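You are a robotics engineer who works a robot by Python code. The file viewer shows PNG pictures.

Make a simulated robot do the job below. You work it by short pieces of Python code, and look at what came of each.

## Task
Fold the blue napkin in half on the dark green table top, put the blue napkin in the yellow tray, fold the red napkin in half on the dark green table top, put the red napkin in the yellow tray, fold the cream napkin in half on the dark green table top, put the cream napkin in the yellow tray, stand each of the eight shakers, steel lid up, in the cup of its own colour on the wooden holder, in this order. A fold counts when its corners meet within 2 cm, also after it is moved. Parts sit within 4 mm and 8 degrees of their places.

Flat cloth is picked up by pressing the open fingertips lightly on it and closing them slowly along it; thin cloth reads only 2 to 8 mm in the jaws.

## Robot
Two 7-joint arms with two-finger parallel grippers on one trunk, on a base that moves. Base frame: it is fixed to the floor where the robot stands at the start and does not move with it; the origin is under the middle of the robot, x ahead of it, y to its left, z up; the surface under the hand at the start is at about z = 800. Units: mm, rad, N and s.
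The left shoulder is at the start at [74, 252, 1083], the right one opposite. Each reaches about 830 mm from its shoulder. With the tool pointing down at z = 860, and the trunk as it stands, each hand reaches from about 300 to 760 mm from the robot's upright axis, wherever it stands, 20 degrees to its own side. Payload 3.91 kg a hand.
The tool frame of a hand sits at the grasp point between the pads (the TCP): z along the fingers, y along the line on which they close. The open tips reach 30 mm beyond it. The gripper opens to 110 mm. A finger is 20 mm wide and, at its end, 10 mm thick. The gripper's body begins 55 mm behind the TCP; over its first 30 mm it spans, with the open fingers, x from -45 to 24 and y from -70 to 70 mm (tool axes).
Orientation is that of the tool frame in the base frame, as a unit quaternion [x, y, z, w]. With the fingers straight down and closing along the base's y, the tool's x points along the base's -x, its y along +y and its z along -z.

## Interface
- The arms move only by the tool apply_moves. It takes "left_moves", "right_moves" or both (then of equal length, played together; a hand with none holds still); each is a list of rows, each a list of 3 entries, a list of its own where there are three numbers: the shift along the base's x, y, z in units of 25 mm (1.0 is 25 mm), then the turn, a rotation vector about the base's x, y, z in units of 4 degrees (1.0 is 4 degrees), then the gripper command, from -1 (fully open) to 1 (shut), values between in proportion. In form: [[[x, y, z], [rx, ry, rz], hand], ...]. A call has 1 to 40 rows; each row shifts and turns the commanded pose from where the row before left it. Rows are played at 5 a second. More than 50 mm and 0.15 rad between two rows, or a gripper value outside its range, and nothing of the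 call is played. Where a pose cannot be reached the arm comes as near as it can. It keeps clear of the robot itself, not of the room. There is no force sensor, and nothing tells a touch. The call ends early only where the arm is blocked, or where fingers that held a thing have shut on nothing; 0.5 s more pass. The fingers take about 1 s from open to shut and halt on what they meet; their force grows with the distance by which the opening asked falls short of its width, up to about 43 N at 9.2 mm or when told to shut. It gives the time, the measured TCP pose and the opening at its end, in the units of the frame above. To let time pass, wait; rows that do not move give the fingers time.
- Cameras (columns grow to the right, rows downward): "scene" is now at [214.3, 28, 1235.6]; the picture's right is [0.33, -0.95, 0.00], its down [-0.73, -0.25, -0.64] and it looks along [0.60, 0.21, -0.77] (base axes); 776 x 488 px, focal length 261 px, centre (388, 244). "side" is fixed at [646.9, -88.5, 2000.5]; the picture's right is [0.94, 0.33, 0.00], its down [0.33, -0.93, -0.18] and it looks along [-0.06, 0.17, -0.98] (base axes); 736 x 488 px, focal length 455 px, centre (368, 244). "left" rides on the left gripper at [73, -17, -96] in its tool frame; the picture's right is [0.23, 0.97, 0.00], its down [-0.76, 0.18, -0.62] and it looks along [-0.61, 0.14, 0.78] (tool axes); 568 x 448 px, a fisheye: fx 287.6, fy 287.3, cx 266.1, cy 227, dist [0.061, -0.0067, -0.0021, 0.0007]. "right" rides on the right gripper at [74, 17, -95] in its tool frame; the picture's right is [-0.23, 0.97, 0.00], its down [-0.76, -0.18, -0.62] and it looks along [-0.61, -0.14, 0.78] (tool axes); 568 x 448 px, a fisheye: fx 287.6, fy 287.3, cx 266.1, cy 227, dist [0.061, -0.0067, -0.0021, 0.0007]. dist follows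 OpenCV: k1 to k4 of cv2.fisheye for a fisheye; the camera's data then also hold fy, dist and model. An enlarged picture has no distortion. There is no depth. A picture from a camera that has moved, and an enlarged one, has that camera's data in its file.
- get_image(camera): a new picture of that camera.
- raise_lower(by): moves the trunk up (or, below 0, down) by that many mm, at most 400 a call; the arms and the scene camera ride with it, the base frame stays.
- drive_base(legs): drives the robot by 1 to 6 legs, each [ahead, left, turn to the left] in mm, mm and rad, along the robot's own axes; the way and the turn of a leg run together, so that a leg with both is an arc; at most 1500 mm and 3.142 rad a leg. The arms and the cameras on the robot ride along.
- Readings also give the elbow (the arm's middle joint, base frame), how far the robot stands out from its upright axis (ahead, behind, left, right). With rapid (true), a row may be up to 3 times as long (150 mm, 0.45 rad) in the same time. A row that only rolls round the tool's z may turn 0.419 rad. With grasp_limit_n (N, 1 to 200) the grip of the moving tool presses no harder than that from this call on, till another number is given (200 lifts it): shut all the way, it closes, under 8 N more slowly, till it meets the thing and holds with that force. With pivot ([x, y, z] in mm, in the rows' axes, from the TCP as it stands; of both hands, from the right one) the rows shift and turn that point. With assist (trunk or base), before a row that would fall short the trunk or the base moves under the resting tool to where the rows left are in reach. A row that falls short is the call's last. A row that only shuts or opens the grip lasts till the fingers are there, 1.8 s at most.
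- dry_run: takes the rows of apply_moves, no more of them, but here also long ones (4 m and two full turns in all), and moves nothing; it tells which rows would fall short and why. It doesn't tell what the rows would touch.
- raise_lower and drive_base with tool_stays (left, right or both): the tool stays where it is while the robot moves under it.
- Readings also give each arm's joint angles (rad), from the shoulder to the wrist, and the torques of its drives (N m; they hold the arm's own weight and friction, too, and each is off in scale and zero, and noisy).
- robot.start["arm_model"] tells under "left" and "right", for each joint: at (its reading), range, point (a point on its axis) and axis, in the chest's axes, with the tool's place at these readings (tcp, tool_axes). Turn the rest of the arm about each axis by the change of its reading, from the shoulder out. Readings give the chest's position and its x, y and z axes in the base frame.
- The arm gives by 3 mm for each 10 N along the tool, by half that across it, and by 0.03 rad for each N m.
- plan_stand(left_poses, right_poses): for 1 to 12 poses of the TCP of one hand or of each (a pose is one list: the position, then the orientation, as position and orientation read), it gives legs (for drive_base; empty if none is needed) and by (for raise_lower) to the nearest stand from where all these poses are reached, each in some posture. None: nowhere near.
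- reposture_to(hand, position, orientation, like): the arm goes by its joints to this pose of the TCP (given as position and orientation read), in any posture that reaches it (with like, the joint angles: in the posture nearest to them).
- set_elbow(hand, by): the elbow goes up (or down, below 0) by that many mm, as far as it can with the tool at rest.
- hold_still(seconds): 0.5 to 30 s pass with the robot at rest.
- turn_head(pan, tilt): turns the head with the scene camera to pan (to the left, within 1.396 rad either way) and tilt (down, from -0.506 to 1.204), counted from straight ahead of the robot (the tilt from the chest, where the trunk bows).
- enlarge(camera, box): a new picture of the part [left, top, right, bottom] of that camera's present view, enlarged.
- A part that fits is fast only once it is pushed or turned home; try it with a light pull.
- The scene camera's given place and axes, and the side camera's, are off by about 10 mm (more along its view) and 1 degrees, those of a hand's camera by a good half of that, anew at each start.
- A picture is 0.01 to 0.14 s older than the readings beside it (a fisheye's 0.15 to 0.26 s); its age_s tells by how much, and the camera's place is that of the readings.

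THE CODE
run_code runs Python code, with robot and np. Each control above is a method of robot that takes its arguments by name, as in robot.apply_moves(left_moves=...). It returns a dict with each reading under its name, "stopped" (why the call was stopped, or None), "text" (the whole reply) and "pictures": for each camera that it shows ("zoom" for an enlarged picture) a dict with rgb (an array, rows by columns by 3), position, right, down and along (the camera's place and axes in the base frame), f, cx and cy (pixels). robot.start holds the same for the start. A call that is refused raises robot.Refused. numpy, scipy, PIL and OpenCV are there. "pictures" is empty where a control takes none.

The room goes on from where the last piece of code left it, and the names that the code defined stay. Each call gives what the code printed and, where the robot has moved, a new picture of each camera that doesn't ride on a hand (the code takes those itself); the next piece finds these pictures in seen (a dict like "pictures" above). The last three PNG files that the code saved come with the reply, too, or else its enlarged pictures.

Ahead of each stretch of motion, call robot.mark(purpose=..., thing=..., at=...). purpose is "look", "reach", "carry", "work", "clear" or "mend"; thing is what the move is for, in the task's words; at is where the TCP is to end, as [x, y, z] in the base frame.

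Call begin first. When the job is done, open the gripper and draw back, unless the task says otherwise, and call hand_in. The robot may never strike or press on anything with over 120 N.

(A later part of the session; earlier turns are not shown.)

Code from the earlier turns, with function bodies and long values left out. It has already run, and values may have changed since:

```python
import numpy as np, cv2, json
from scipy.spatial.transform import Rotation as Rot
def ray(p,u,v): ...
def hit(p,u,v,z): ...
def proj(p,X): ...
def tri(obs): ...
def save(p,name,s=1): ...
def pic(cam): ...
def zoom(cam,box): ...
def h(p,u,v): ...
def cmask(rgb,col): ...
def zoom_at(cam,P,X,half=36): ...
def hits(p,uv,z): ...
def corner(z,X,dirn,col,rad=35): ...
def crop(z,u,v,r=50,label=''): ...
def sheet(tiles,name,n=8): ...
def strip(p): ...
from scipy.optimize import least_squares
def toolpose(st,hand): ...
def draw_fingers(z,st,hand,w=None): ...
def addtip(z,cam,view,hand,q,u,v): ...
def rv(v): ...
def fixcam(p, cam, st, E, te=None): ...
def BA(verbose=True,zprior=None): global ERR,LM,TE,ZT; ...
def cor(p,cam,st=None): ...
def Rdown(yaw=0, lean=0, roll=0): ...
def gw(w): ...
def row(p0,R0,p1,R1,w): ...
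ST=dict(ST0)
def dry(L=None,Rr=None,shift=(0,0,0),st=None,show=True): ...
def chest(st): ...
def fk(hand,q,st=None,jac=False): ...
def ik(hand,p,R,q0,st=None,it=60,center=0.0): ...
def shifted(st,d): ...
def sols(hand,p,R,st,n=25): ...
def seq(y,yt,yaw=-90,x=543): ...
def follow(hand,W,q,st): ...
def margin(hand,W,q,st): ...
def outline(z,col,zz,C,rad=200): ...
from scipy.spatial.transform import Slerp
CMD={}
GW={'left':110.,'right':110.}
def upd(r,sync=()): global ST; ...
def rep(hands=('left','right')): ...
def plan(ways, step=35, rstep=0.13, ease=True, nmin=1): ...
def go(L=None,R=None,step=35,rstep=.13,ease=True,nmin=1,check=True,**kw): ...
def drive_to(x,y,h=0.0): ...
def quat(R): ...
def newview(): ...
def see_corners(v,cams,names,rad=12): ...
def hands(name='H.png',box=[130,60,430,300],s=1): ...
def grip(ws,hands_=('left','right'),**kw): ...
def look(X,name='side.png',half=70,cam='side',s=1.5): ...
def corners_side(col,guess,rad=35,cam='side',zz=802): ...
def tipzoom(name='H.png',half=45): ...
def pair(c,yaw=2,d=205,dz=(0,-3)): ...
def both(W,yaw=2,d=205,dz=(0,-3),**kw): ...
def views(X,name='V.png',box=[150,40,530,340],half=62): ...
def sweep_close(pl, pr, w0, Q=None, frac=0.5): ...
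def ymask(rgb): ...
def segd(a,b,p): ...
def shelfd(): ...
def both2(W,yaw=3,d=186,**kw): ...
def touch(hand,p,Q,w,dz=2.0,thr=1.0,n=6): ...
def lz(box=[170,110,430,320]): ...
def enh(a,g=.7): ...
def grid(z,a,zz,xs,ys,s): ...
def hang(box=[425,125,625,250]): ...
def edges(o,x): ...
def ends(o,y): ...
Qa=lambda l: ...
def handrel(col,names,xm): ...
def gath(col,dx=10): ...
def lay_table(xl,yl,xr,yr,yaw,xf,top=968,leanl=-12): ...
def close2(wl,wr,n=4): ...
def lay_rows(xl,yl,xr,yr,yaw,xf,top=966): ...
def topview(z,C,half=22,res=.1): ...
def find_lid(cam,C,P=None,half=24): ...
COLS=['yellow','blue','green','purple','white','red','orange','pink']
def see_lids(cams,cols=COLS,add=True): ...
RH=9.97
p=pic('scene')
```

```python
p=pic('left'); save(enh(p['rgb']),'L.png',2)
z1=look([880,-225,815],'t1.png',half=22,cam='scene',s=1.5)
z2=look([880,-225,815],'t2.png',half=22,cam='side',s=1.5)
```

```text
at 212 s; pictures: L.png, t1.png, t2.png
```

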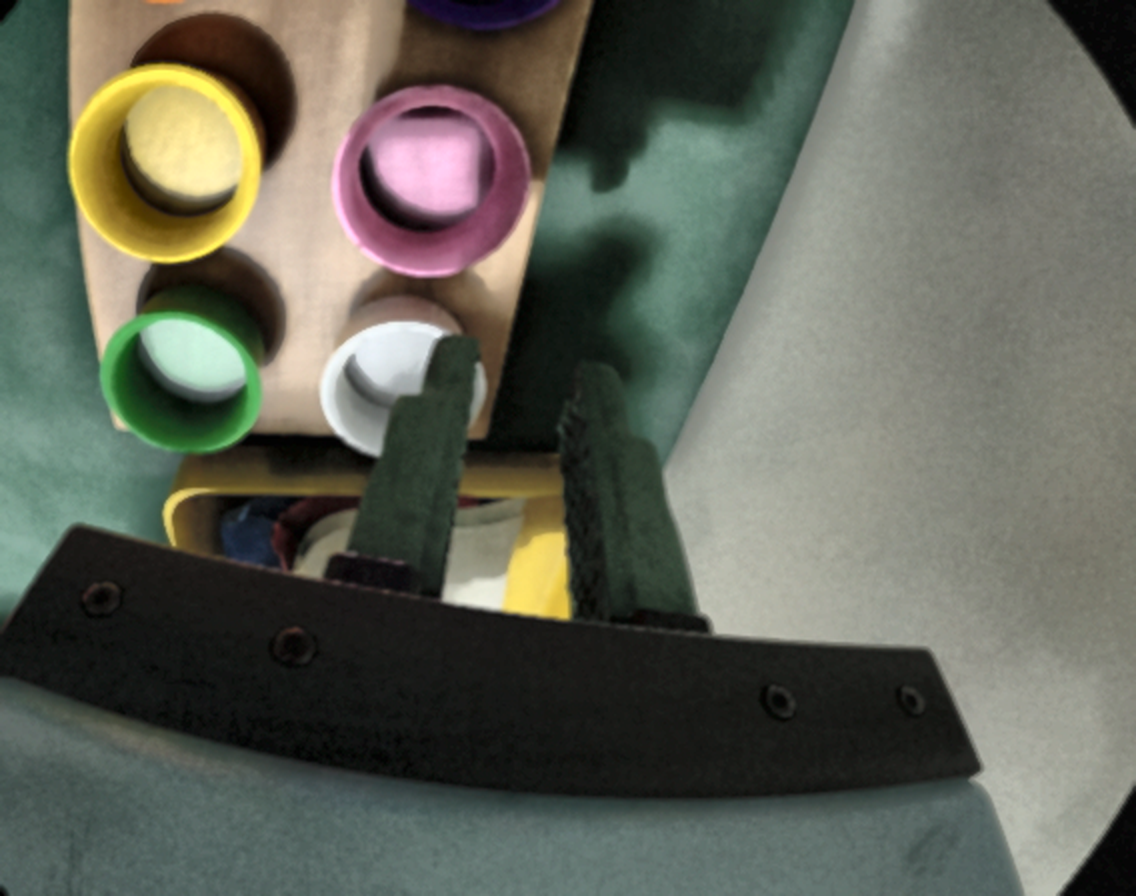

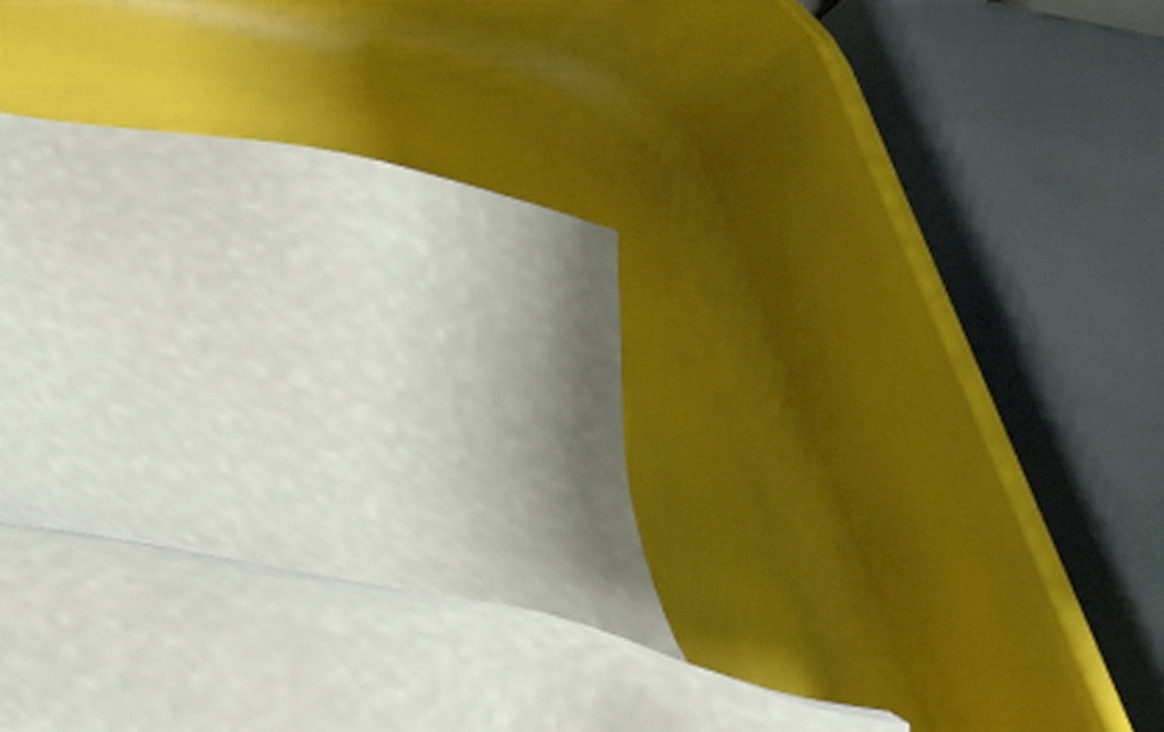

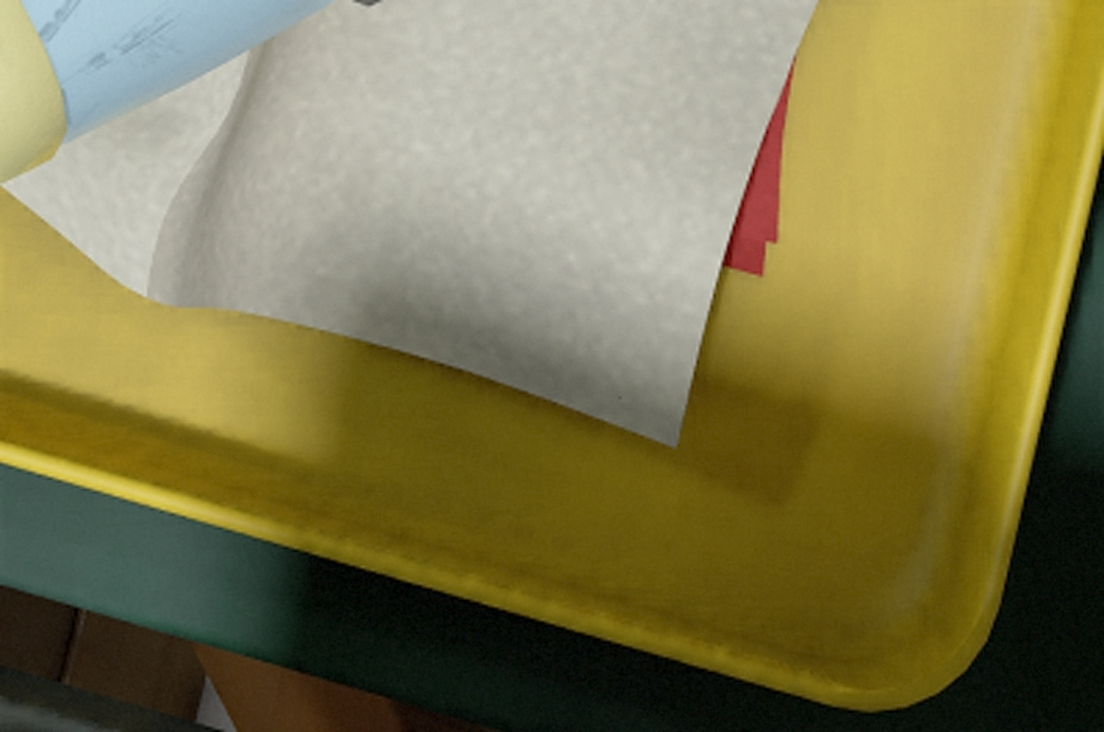

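```python
P=cor(pic('left'),'left',ST)
ims=[];ZC={}
for k in['yellow','pink','green']:
    C=LM['cup_'+k]; z=zoom_at('left',P,C-[0,0,5],half=62); zc=cor(z,'left',ST); ZC[k]=zc
    tv,X=topview(zc,C,35,.14); tv=np.ascontiguousarray((255*(tv/255.)**.7).astype(np.uint8))
    for r in(26,):
        for a in np.arange(0,360,10): 
            cv2.circle(tv,(int(250+r/.14*np.cos(np.radians(a))),int(250+r/.14*np.sin(np.radians(a)))),1,(255,0,0),-1)
    ims.append(tv)
save(np.hstack(ims),'cups_top.png')
save(enh(ZC['yellow']['rgb']),'cy.png',1.6); save(enh(ZC['pink']['rgb']),'cp.png',1.6)
print(P['position'])
```

```text
[798.9 199.8 995.8]
at 212 s; pictures: cups_top.png, cy.png, cp.png
```

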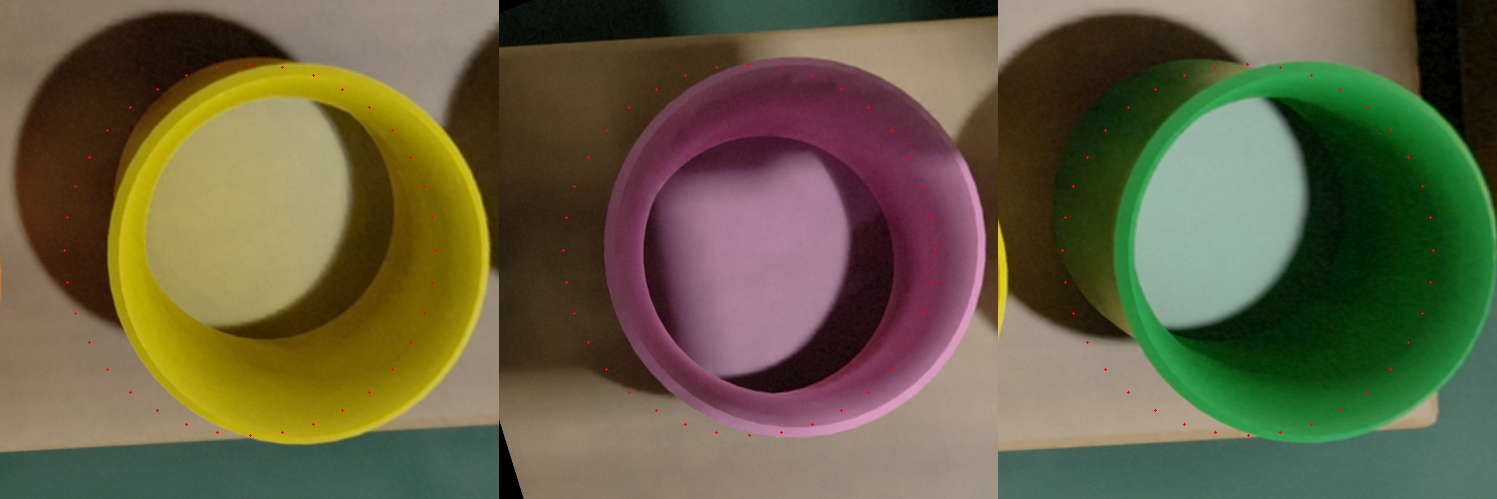

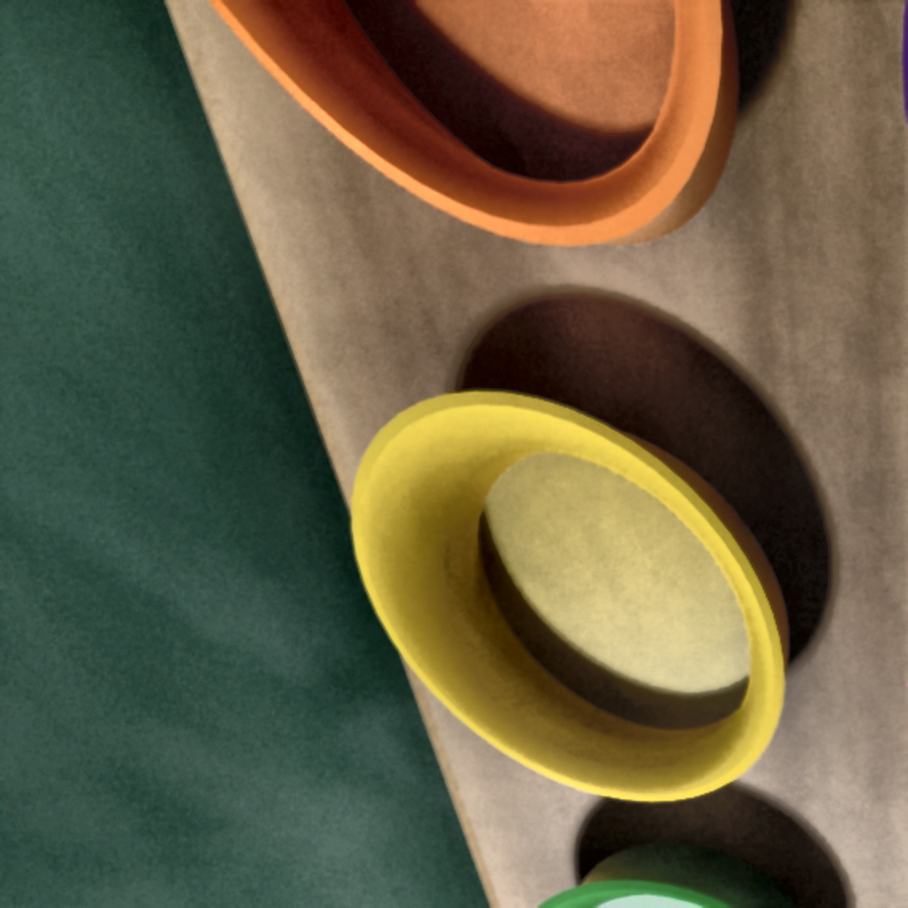

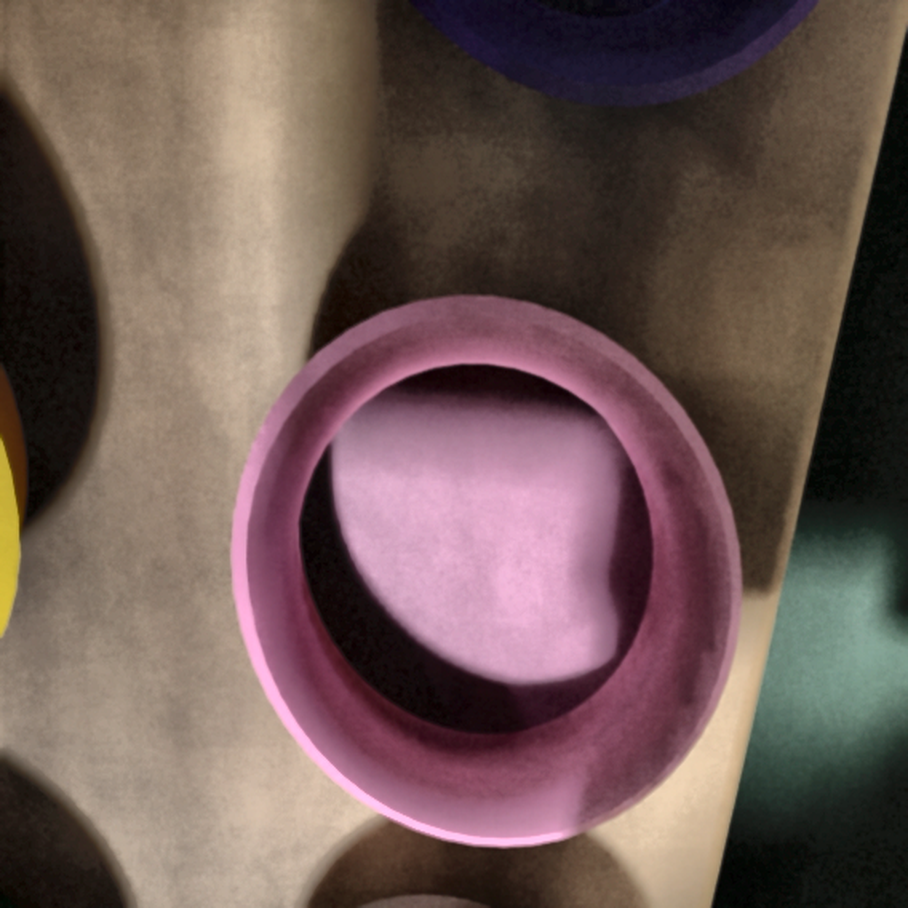

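```python
QS=Rdown(3,20)
def slerpR(A,B,t): return Slerp([0,1],Rot.from_matrix([A,B]))(t).as_matrix()
QL0=CMD['left'][1]; QR0=CMD['right'][1]; QRP=Rdown(-87,4)
Lw=[([822,290,932],slerpR(QL0,QS,.5),40),([808,468,923],QS,52)]
Rw=[([730,-105,925],slerpR(QR0,QRP,.5),24),([600,-170,930],QRP,24)]
rows,_=plan({'left':Lw,'right':Rw}); print(len(rows['left_moves']), robot.dry_run(**rows)['text'])
robot.mark(purpose='reach',thing='white shaker',at=[811.6,472.2,866])
go(L=Lw,R=Rw); rep(); print(ST['left_elbow'],ST['right_elbow'],ST['chest position'])
P=cor(pic('left'),'left',ST)
for k in COLS:
    f=find_lid('left',LM['lid_'+k],P)
    if f: print(k,(f['c']-LM['lid_'+k])[:2],'r %.2f n %d rms %.2f'%(f['r'],f['n'],f['rms']))
save(enh(P['rgb']),'L.png',2)
```

```text
15 every row is in reach
left [808.4 468.9 923. ] d [0.4 0.9 0. ] dR [-0.01, -0.28, -0.21] w 52.6 q [1.83, 1.0, -1.13, 1.61, 1.24, -1.48, 0.6] tq [17.9, 3.8, 7.1, 1.2, -0.1, 0.4, 0.0]
right [ 599.6 -168.4  929.3] d [-0.4  1.6 -0.7] dR [-0.06, -0.22, 0.16] w 23.8 q [2.47, 1.08, -1.85, 2.31, -1.49, 1.46, -0.41] tq [11.5, -3.0, 5.9, -1.5, 0.0, 0.0, -0.0]
[472.0, 603.9, 1040.9] [448.8, -443.9, 1140.0] [256.1, 87.0, 1094.5]
yellow [3.9 2.5] r 10.06 n 12 rms 0.05
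blue [4.9 3. ] r 10.01 n 12 rms 0.06
white [6.  1.8] r 10.09 n 12 rms 0.03
red [6.8 0.3] r 10.19 n 12 rms 0.02
orange [7.8 1.9] r 10.11 n 12 rms 0.08
pink [ 9.8 -0.8] r 10.23 n 12 rms 0.06
at 215 s; pictures: scene, side, L.png
```

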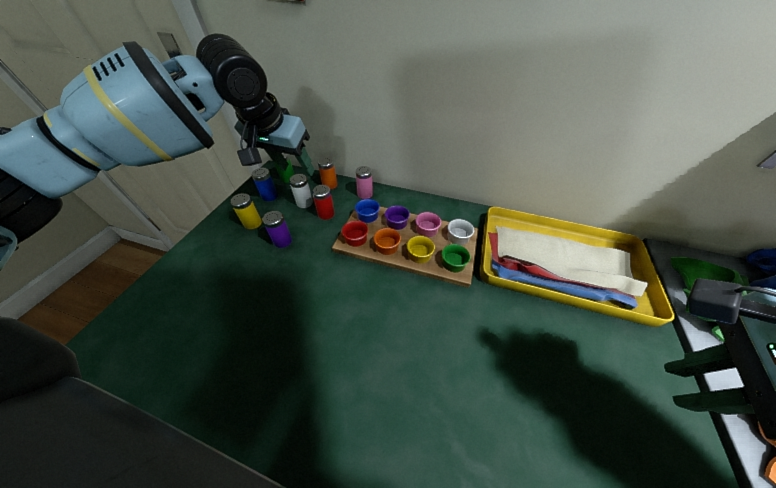

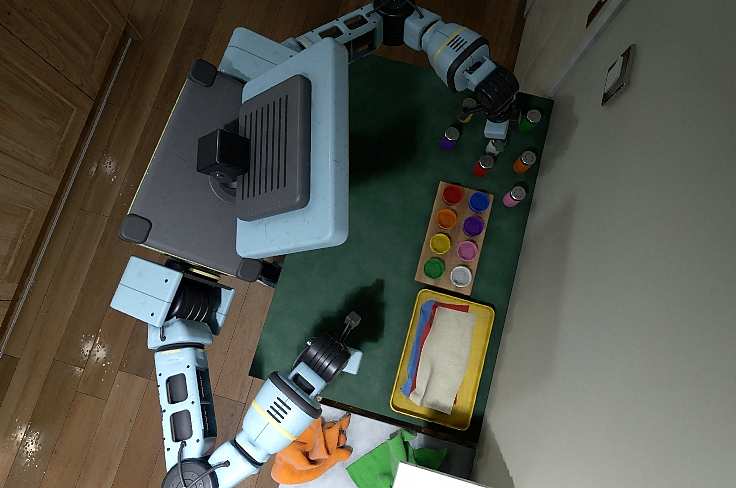

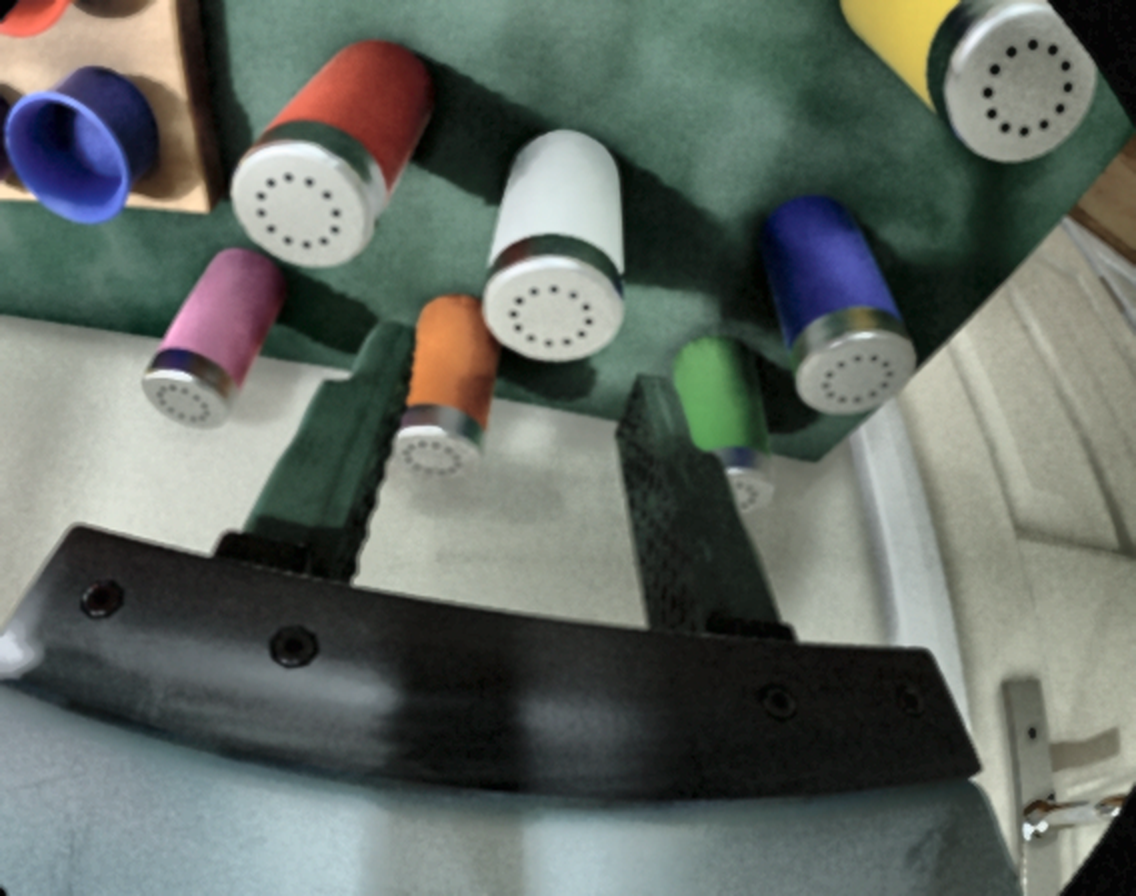

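```python
def lid3(C,P=None):
    P=P or cor(pic('left'),'left',ST); f=find_lid('left',np.array(C,float),P)
    if f is None: return None
    o=P['position']; X=o+(f['c']-o)*RH/f['r']; return X,f
def lids_all(cols,P=None,off=(5,1,1)):
    P=P or cor(pic('left'),'left',ST); out={}
    for k in cols:
        a=lid3(LM['lid_'+k]+off,P)
        if a and a[1]['n']>=10 and a[1]['rms']<.2: out[k]=a[0]; print(k,a[0],'vs LM',a[0]-LM['lid_'+k],'n',a[1]['n'],'rms %.2f'%a[1]['rms'])
    return out
LL=lids_all(COLS)
P=cor(pic('left'),'left',ST); t,R=toolpose(ST,'left'); w=ST['left_gripper_width']
z=zoom_at('left',P,t+R@[0,0,25],half=85); zc=cor(z,'left',ST); im=np.ascontiguousarray(enh(z['rgb']))
for s in(-1,1):
    for q in([10,s*w/2,30],[-10,s*w/2,30],[10,s*w/2,0],[-10,s*w/2,0],[10,s*(w/2+10),30],[10,s*(w/2+16),10]):
        u,v=proj(zc,t+R@q)[0]; cv2.circle(im,(int(u),int(v)),2,(255,0,0),-1)
X=LL['white']
for a in np.arange(0,360,10):
    for r,dz in((18,-1.5),(17.5,-70)):
        u,v=proj(zc,X+[r*np.cos(np.radians(a)),r*np.sin(np.radians(a)),dz])[0]; cv2.circle(im,(int(u),int(v)),1,(0,0,255),-1)
save(im,'chk.png',2)
```

```text
yellow [712.9 544.1 872.4] vs LM [3.9 1.6 1.2] n 12 rms 0.04
blue [805.1 567.  871.7] vs LM [4.4 2.3 0.7] n 12 rms 0.04
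white [816.1 473.8 872.8] vs LM [4.5 1.6 1.6] n 12 rms 0.04
red [800.2 405.8 873.6] vs LM [4.8 1.3 2.5] n 12 rms 0.05
orange [901.1 451.7 872.7] vs LM [5.  1.8 1.7] n 12 rms 0.05
pink [900.6 351.1 873.6] vs LM [5.3 1.5 2.6] n 12 rms 0.09
at 215 s; pictures: chk.png
```

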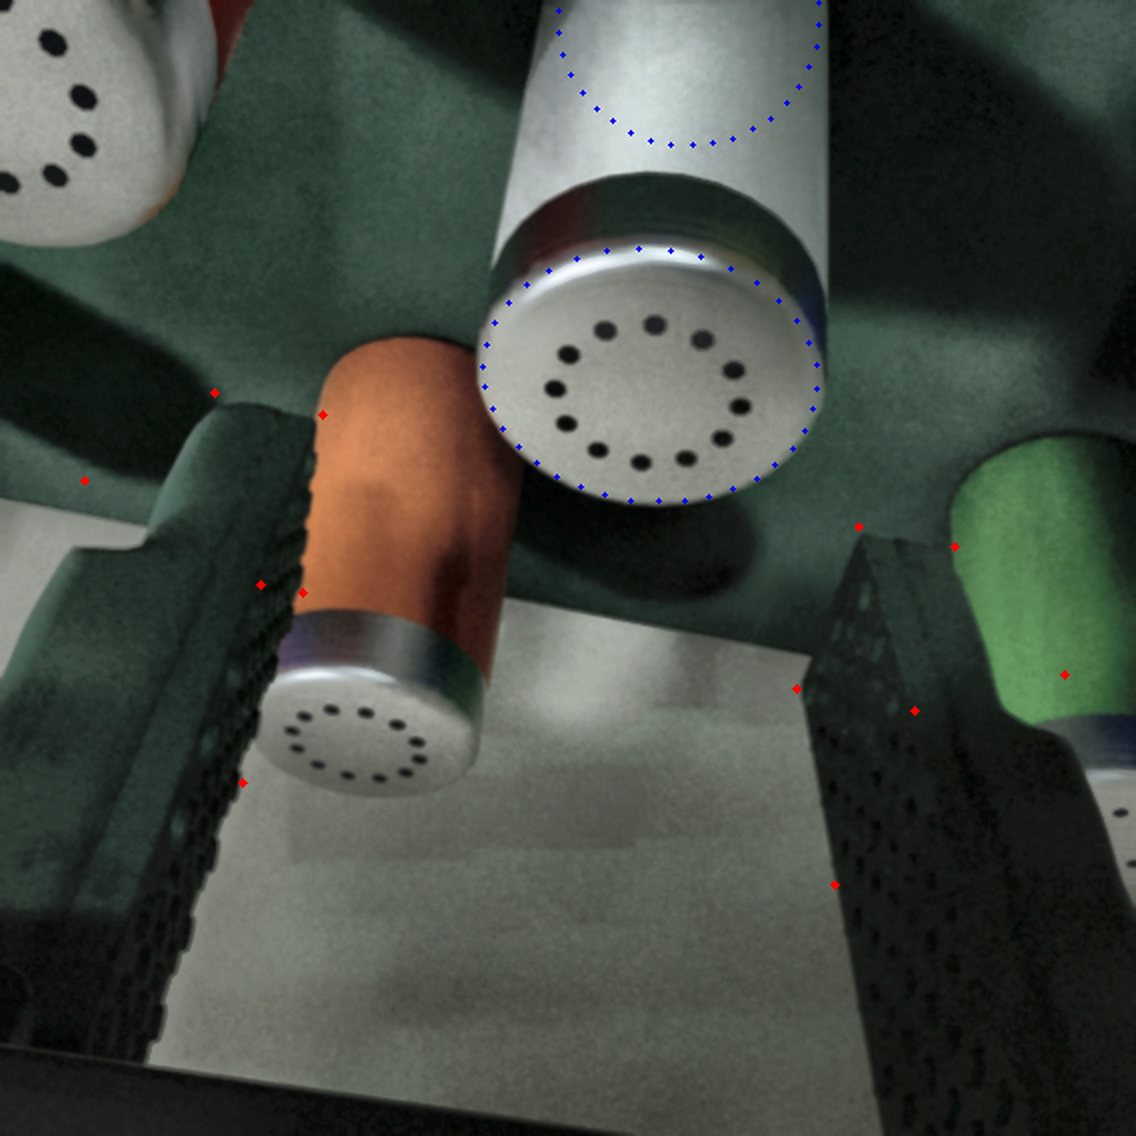

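```python
GOFF=np.array([-3,0,-7.])
def descend_grip(col,X,w=52):
    g=X+GOFF
    robot.mark(purpose='reach',thing=col+' shaker',at=[float(v) for v in np.round(g,1)])
    go(L=[(g+[0,0,40],QS,w),(g,QS,w)],step=20)
    rep(['left'])
    return g
g=descend_grip('white',LL['white'])
a=lid3(LL['white']); t,R=toolpose(ST,'left'); print('lid',a[0],'in tool',R.T@(a[0]-t),'base offs',a[0]-t,a[1]['n'],a[1]['rms'])
p=pic('left'); save(enh(p['rgb']),'L.png',2)
```

```text
left [813.6 474.7 865.2] d [ 0.5  0.9 -0.6] dR [-0.01, -0.28, -0.21] w 52.6 q [1.73, 0.99, -1.15, 1.57, 1.19, -1.36, 0.58] tq [17.7, 4.8, 7.3, 2.1, -0.1, 0.3, 0.2]
lid [817.3 474.2 869.6] in tool [-4.9 -0.8 -2.9] base offs [ 3.7 -0.5  4.4] 12 0.05352968761747861
at 217 s; pictures: scene, side, L.png
```

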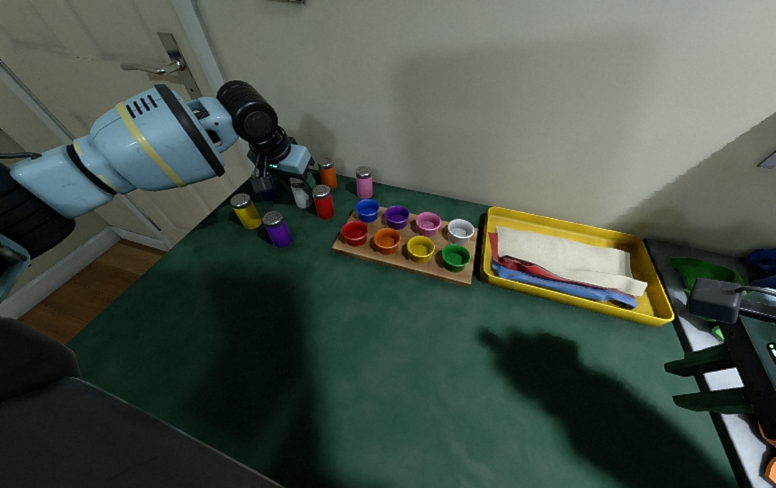

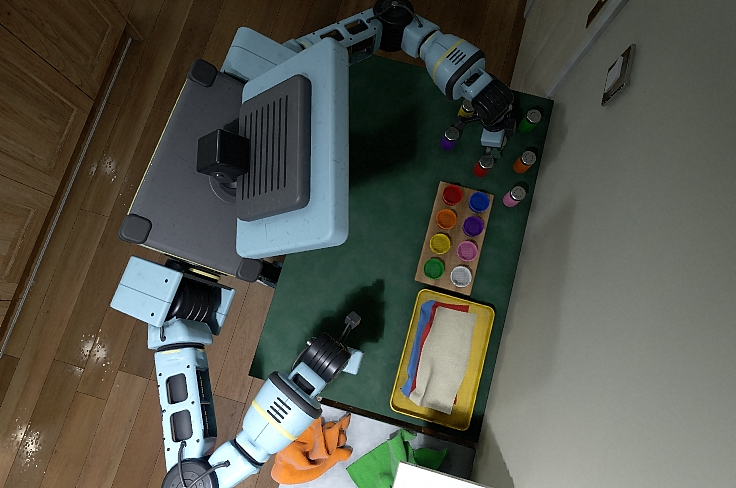

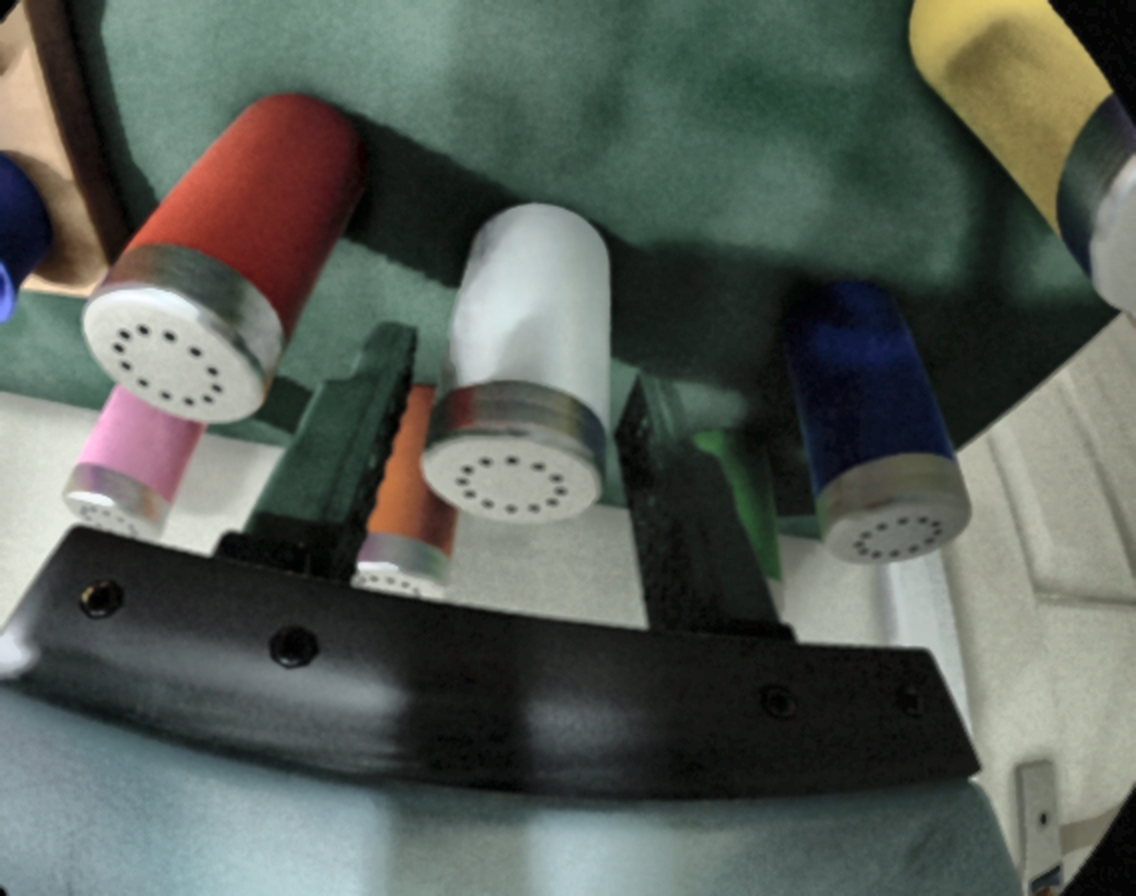

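```python
a=lid3(LL['white']); t,R=toolpose(ST,'left'); print('again: lid',a[0],'base offs',a[0]-t)
r=robot.apply_moves(left_moves=[[[0,0,0],[0,0,0],1.0]],grasp_limit_n=20); upd(r); GW['left']=0; print(r['text'][:300]); rep(['left'])
a=lid3(a[0]); t,R=toolpose(ST,'left'); print('lid',a[0],'in tool',R.T@(a[0]-t),'base offs',a[0]-t,a[1]['n'],a[1]['rms'])
P=cor(pic('left'),'left',ST)
z=zoom_at('left',P,a[0]-[0,0,35],half=100); zc=cor(z,'left',ST); im=np.ascontiguousarray(enh(z['rgb']))
for an in np.arange(0,360,10):
    for r_,dz in((18.5,-2),(18.5,-70)):
        u,v=proj(zc,a[0]+[r_*np.cos(np.radians(an)),r_*np.sin(np.radians(an)),dz])[0]; cv2.circle(im,(int(u),int(v)),1,(255,0,0),-1)
save(im,'chk.png',2); print(gw(0),gw(110),gw(37))
```

```text
again: lid [817.3 474.2 869.6] base offs [ 3.7 -0.5  4.4]
time: 217.9
left_position: [813.6, 474.5, 865.3]
left_orientation: [-0.024, 0.984, -0.005, 0.176]
left_gripper_width: 37.2
left_joint angles: [1.73, 0.988, -1.148, 1.571, 1.187, -1.361, 0.585]
left_joint torques: [17.81, 5.31, 7.19, 2.12, -0.06, 0.31, 0.09]
left_elbow: [468.0, 602.9, 1018.9]
right_p
left [813.6 474.5 865.3] d [ 0.5  0.7 -0.5] dR [-0.01, -0.28, -0.21] w 37.2 q [1.73, 0.99, -1.15, 1.57, 1.19, -1.36, 0.58] tq [17.8, 5.3, 7.2, 2.1, -0.1, 0.3, 0.1]
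lid [817.2 474.7 872.6] in tool [-5.9 -0.1 -5.6] base offs [3.6 0.2 7.3] 12 0.14897294000082348
1.0 -1.0 0.32727272727272727
at 218 s; pictures: scene, side, chk.png
```

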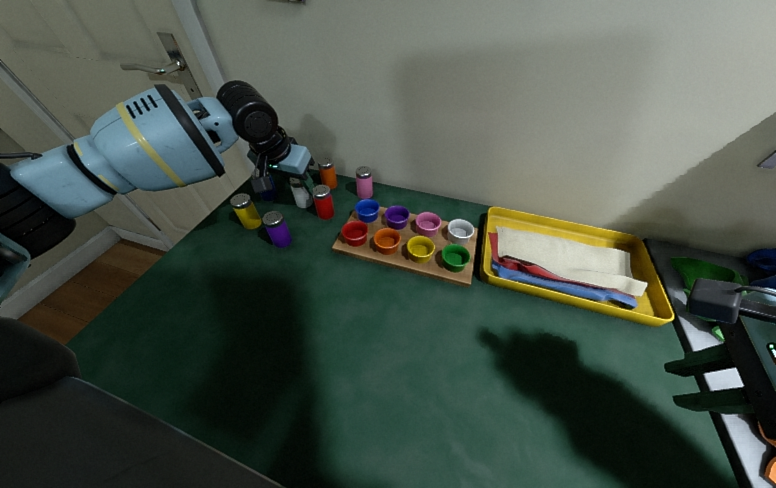

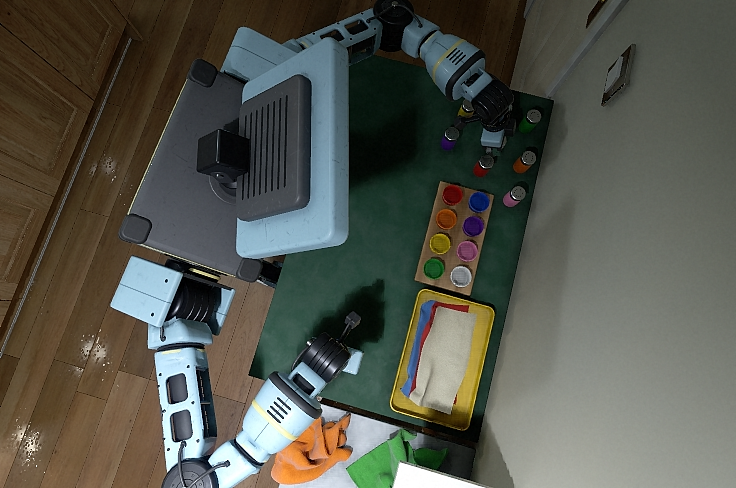

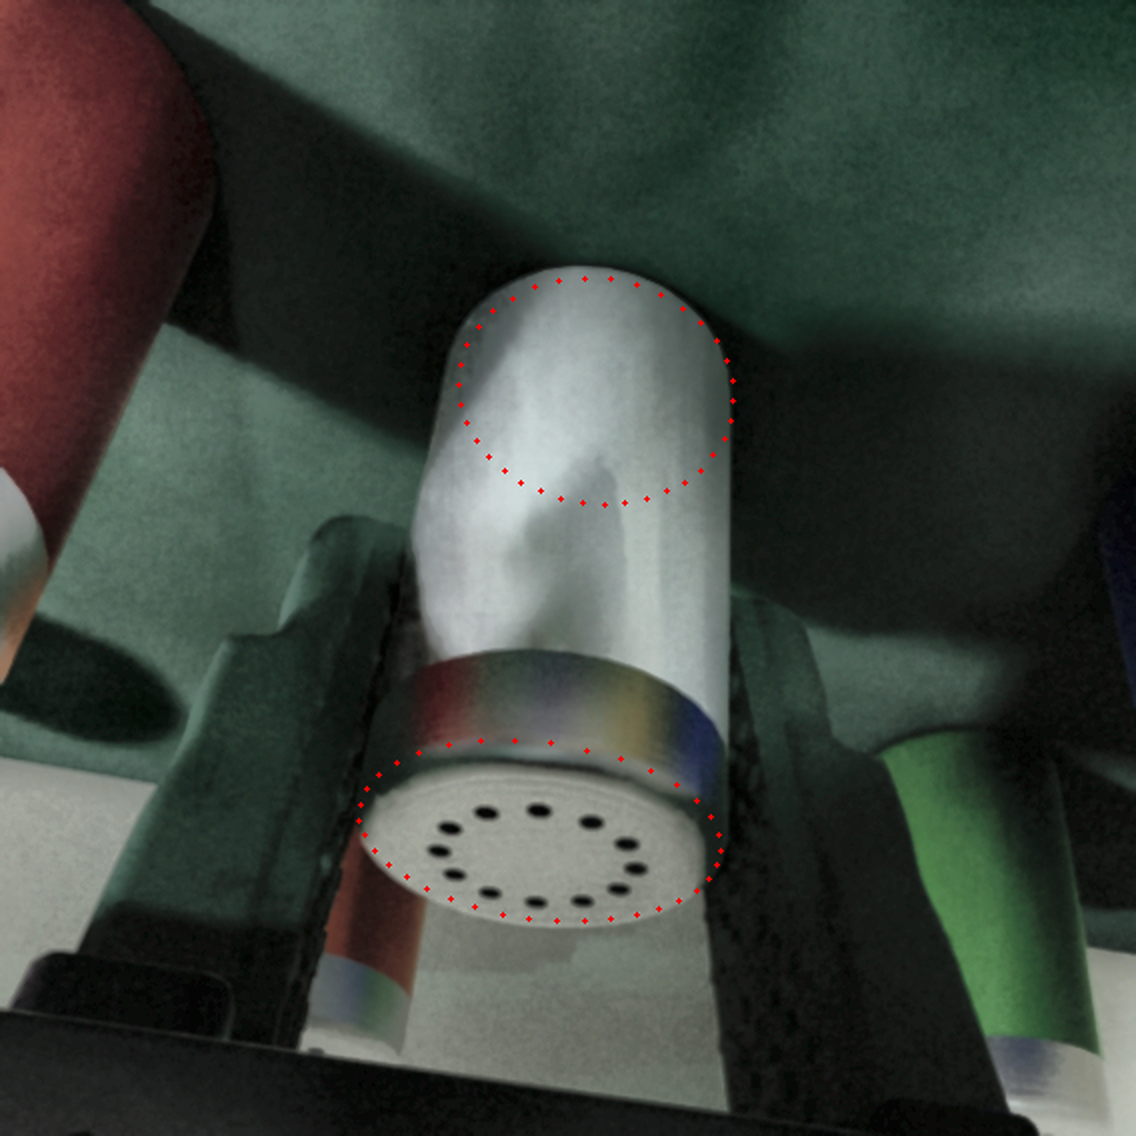

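```python
from scipy.ndimage import map_coordinates
def holes(C,P=None):
    P=P or cor(pic('left'),'left',ST); C=np.array(C,float); dist=np.linalg.norm(C-P['position'])
    z=zoom_at('left',P,C,half=max(20,min(110,P['f']*22/dist))); zc=cor(z,'left',ST)
    f=find_lid('left',C,P)
    if f is None: return None
    c=f['c']; tv,X=topview(zc,c,16,.08)
    g=cv2.cvtColor(tv,cv2.COLOR_RGB2GRAY).astype(np.float32)+8
    bg=cv2.medianBlur(np.clip(g,0,255).astype(np.uint8),51).astype(np.float32); r=np.clip(1-g/bg,0,1)
    rr=np.linalg.norm(X[...,:2]-c[:2],axis=2); m=((r>.3)&(np.abs(rr-f['r'])<2.6)).astype(np.uint8)
    n,lab,stt,cen=cv2.connectedComponentsWithStats(m); pts=[]
    for i in range(1,n):
        if stt[i,4]>120:
            w=(lab==i)*1.0; pts.append((X*w[...,None]).sum((0,1))/w.sum())
    pts=np.array(pts); uv=proj(zc,pts); ang=np.arctan2(pts[:,1]-c[1],pts[:,0]-c[0])
    ph=np.angle(np.exp(12j*ang).mean())/12; k=np.round((ang-ph)/(np.pi/6))
    return zc,uv,k,ph,c
def lidpose(C,P=None,tilt=True):
    h=holes(C,P)
    if h is None: return None
    zc,uv,k,ph,c=h
    def res(x):
        a=x[3]+k*np.pi/6; Q=rv(np.r_[x[4:6],0]) if tilt else np.eye(3)
        return (proj(zc,x[:3]+(np.c_[RH*np.cos(a),RH*np.sin(a),0*a])@Q.T)-uv).ravel()
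    s=least_squares(res,np.r_[c,ph,0,0]); return s.x[:3],np.degrees(s.x[4:6]),np.sqrt((s.fun**2).mean()),len(k)
P=cor(pic('left'),'left',ST)
for k in['white','red','blue']:
    C=LL[k]
    print(k,lidpose(C,P),lidpose(C,P,False))
z=look([812,472,850],'s.png',half=20,cam='scene',s=1.5)
```

```text
white (array([816.6, 474.7, 872.9]), array([-1.1,  0.1]), np.float64(0.026236603701003926), 12) (array([816.8, 474.7, 872.8]), array([0., 0.]), np.float64(0.7346270250644209), 12)
red (array([801.1, 406.2, 873.3]), array([-0.5,  0.1]), np.float64(0.0187671906872619), 12) (array([801. , 406.3, 873.4]), array([0., 0.]), np.float64(0.3049362063276932), 12)
blue (array([805.3, 567. , 871.9]), array([-0.5,  0.1]), np.float64(0.02725083904511967), 12) (array([805.5, 567.2, 871.7]), array([0., 0.]), np.float64(0.3429067539281155), 12)
at 218 s; pictures: s.png
```

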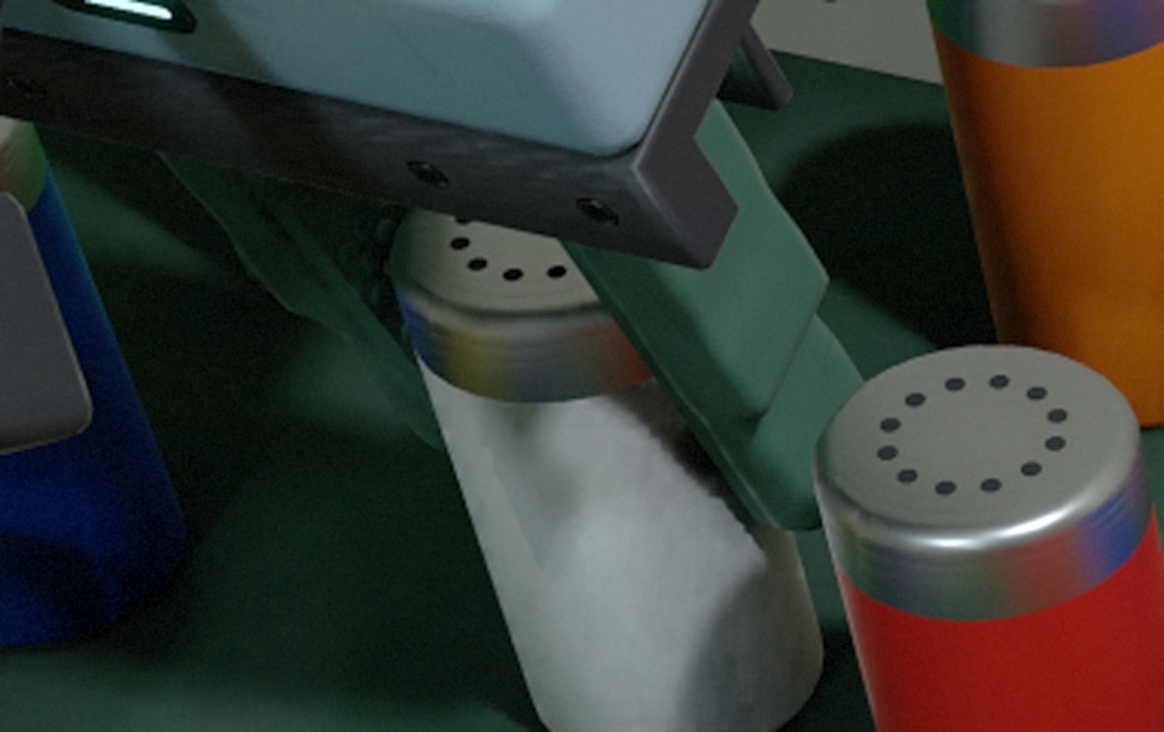

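```python
OFF=np.array([4.7,1.8,1.8])
SH={k:LM['lid_'+k]+OFF for k in COLS}      # lid tops in the left hand's reckoning
CUP={k:LM['cup_'+k]+OFF for k in COLS}
RS_=19.
def path_clear(W,held=None,skip=(),step=35):
    rows,full=plan({'left':W},step); p,R=CMD['left']; w0=GW['left']; worst=(1e9,)
    for r in rows['left_moves']:
        dp=np.array(r[0])*25; dr=np.radians(np.array(r[1])*4); w1=(1-r[2])*55
        for s in(.25,.5,.75,1):
            t=p+s*dp; Q=rv(dr*s)@R; w=37.5 if held else w0+(w1-w0)*s
            pts=[t+Q@[x,sg*(w/2+y),z] for x in(-10,0,10) for sg in(-1,1) for y,z in((0,30),(10,30),(16,13),(16,-10))]+[t+Q@[x,y,-55] for x in(-45,24) for y in(-70,-35,0,35,70)]+[t+Q@[85,-17,-80]]
            for k,c in list(SH.items())+[('cup_'+k,c) for k,c in CUP.items()]:
                if k==held or k in skip: continue
                rad=26.5 if k[:3]=='cup' else RS_
                items=[(q,0) for q in pts]+([(t+HELD,RS_)] if held else [])
                for q,r0 in items:
                    d=np.hypot(*(q-c)[:2])-rad-r0; v=q[2]-c[2]
                    cl=np.hypot(d,v) if d>0 and v>0 else max(d,v)
                    if cl<worst[0]: worst=(round(cl,1),k,'held' if r0 else 'hand',np.round(t))
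        p=p+dp; R=rv(dr)@R; w0=w1
    return worst,len(rows['left_moves'])
def held_pose(C=None):
    t,R=toolpose(ST,'left'); X,tl,rms,n=lidpose(t+[3,0,7.3] if C is None else C)
    B=X+rv(np.radians(np.r_[tl,0]))@[0,0,-70.]
    print('lid-TCP',X-t,'tilt',tl,'bottom-TCP',B-t,'rms %.2f n %d'%(rms,n)); return X,B,tl
X,B,tl=held_pose(); HELD=B-toolpose(ST,'left')[0]
p0=CMD['left'][0]; hv=CUP['white']+[0,0,14]-HELD
W=[(p0+[0,0,45],QS,0),(p0+[1,-8,82],QS,0),(p0+[3,-60,92],QS,0),([hv[0]-1,hv[1]+110,944],QS,0),(hv,QS,0)]
print(hv,path_clear(W,'white'))
```

```text
lid-TCP [3.1 0.2 7.5] tilt [-1.1  0.1] bottom-TCP [  2.9  -1.1 -62.5] rms 0.03 n 12
[825.  105.6 918.3] ((np.float64(13.9), 'red', 'hand', array([813., 474., 871.])), 16)
at 218 s; pictures: 680_zoom.png, 681_zoom.png
```

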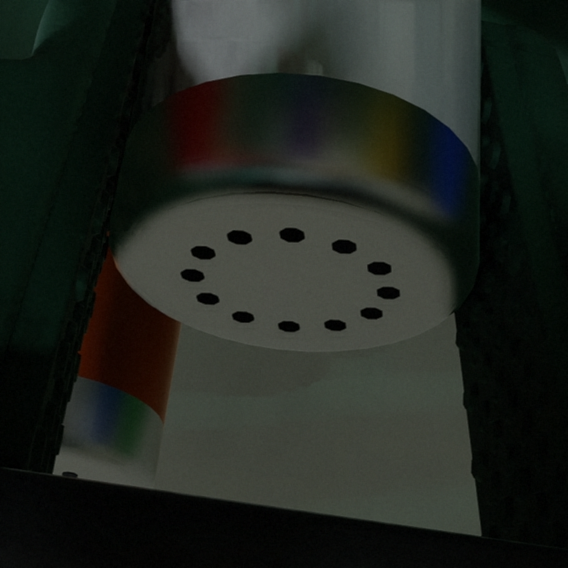

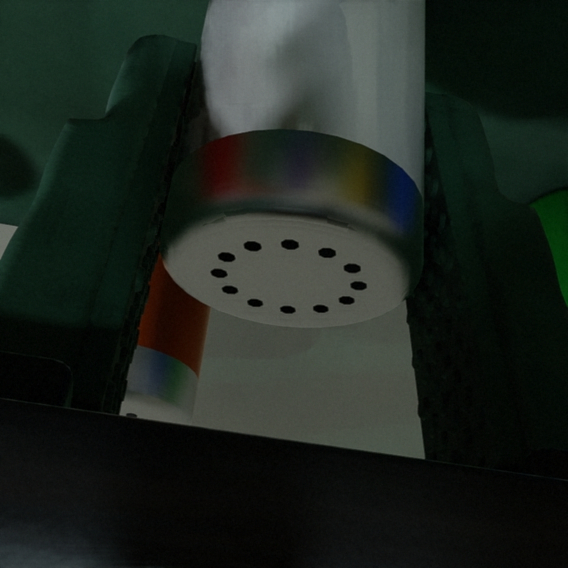

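```python
robot.mark(purpose='carry',thing='white shaker',at=[825,105.6,883])
go(L=W); rep(['left'])
def rim_pts(k,P,C,Ro=26.3):
    dist=np.linalg.norm(C-P['position']); z=zoom_at('left',P,C,half=min(120,P['f']*40/dist))
    if z is None: return None
    zc=cor(z,'left',ST); res=.2; tv,X=topview(zc,C,38,res)
    lab=cv2.GaussianBlur(np.log(tv.astype(np.float32)+6),(0,0),1.5)
    gx=np.stack([cv2.Sobel(lab[...,i],cv2.CV_32F,1,0)/8 for i in range(3)],-1); gy=np.stack([cv2.Sobel(lab[...,i],cv2.CV_32F,0,1)/8 for i in range(3)],-1)
    n=tv.shape[0]; a=np.radians(np.arange(0,360,4)); ca,sa=np.cos(a),np.sin(a); best=(0,)
    for du in range(-40,41,1):
        dv=np.arange(-40,41)[:,None]
        U=np.round(n/2-.5+du+Ro/res*ca+0*dv).astype(int); V=np.round(n/2-.5+dv+Ro/res*sa).astype(int)
        g=np.linalg.norm(gx[V,U]*ca[None,:,None]+gy[V,U]*sa[None,:,None],axis=2); t=np.linalg.norm(-gx[V,U]*sa[None,:,None]+gy[V,U]*ca[None,:,None],axis=2)
        s=np.clip(g-2*t,0,.08).sum(1); i=s.argmax()
        if s[i]>best[0]: best=(s[i],du,dv[i,0])
    cu,cv_=n/2-.5+best[1],n/2-.5+best[2]; rr=np.arange(Ro-1.2,Ro+1.21,.05)/res; out=[]
    for c_,s_ in zip(ca,sa):
        U=cu+rr*c_; V=cv_+rr*s_
        GX=np.stack([map_coordinates(gx[...,i],[V,U],order=1) for i in range(3)],1); GY=np.stack([map_coordinates(gy[...,i],[V,U],order=1) for i in range(3)],1)
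        g=np.linalg.norm(GX*c_+GY*s_,axis=1); t=np.linalg.norm(-GX*s_+GY*c_,axis=1); i=g.argmax()
        if 0<i<len(rr)-1 and g[i]>.03 and t[i]<.3*g[i]: out.append([U[i],V[i]])
    if len(out)<12: return None
    out=np.array(out); pts=np.c_[C[0]-((out[:,1]+.5)*res-38),C[1]-((out[:,0]+.5)*res-38),np.full(len(out),C[2])]
    s=least_squares(lambda x:np.linalg.norm(pts[:,:2]-x,axis=1)-Ro,pts[:,:2].mean(0)*0+[C[0]-best[2]*res,C[1]-best[1]*res],loss='soft_l1',f_scale=.15)
    im=np.ascontiguousarray((255*(tv/255.)**.6).astype(np.uint8))
    for u,v in out: cv2.circle(im,(int(round(u)),int(round(v))),1,(255,0,0),-1)
    return dict(c=np.r_[s.x,C[2]],pts=pts,n=len(pts),med=np.median(np.abs(s.fun)),im=im)
def see_cups(cols,P=None,name='rims.png'):
    P=P or cor(pic('left'),'left',ST); out={}
    for k in cols:
        f=rim_pts(k,P,CUP[k])
        if f: out[k]=f; print(k,f['c'],'vs',(f['c']-CUP[k])[:2],'n',f['n'],'med %.2f'%f['med'])
    if out: save(np.hstack([f['im'] for f in out.values()]),name)
    return out,P
o1,P=see_cups(['white','green','pink','yellow'])
upd(robot.hold_still(seconds=.5))
o,P=see_cups(['white','green','pink','yellow']); X,B,tl=held_pose(); print('bottom',B)
save(enh(P['rgb']),'L.png',2)
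```

```text
left [826.  106.6 917.9] d [ 1.   1.  -0.4] dR [0.15, -0.05, 0.17] w 37.2 q [1.96, 0.16, -1.3, 1.33, 1.04, -1.61, 1.14] tq [21.9, 0.5, 6.8, 2.3, -0.2, 0.3, 0.1]
white [826.   99.3 841.9] vs [-2.  -5.1] n 60 med 0.05
pink [821.3 165.7 841.8] vs [-3.  -6.1] n 85 med 0.30
yellow [750.9 162.1 841.8] vs [-2.  -5.9] n 84 med 0.39
white [825.5 102.  841.9] vs [-2.4 -2.5] n 61 med 0.06
pink [821.  168.9 841.8] vs [-3.3 -2.9] n 85 med 0.18
yellow [750.2 165.1 841.8] vs [-2.8 -2.9] n 87 med 0.19
lid-TCP [3.3 0.3 7.8] tilt [-1.1  0.4] bottom-TCP [  2.7  -1.  -62.2] rms 0.03 n 12
bottom [827.7 105.3 855.4]
at 222 s; pictures: scene, side, rims.png, L.png
```

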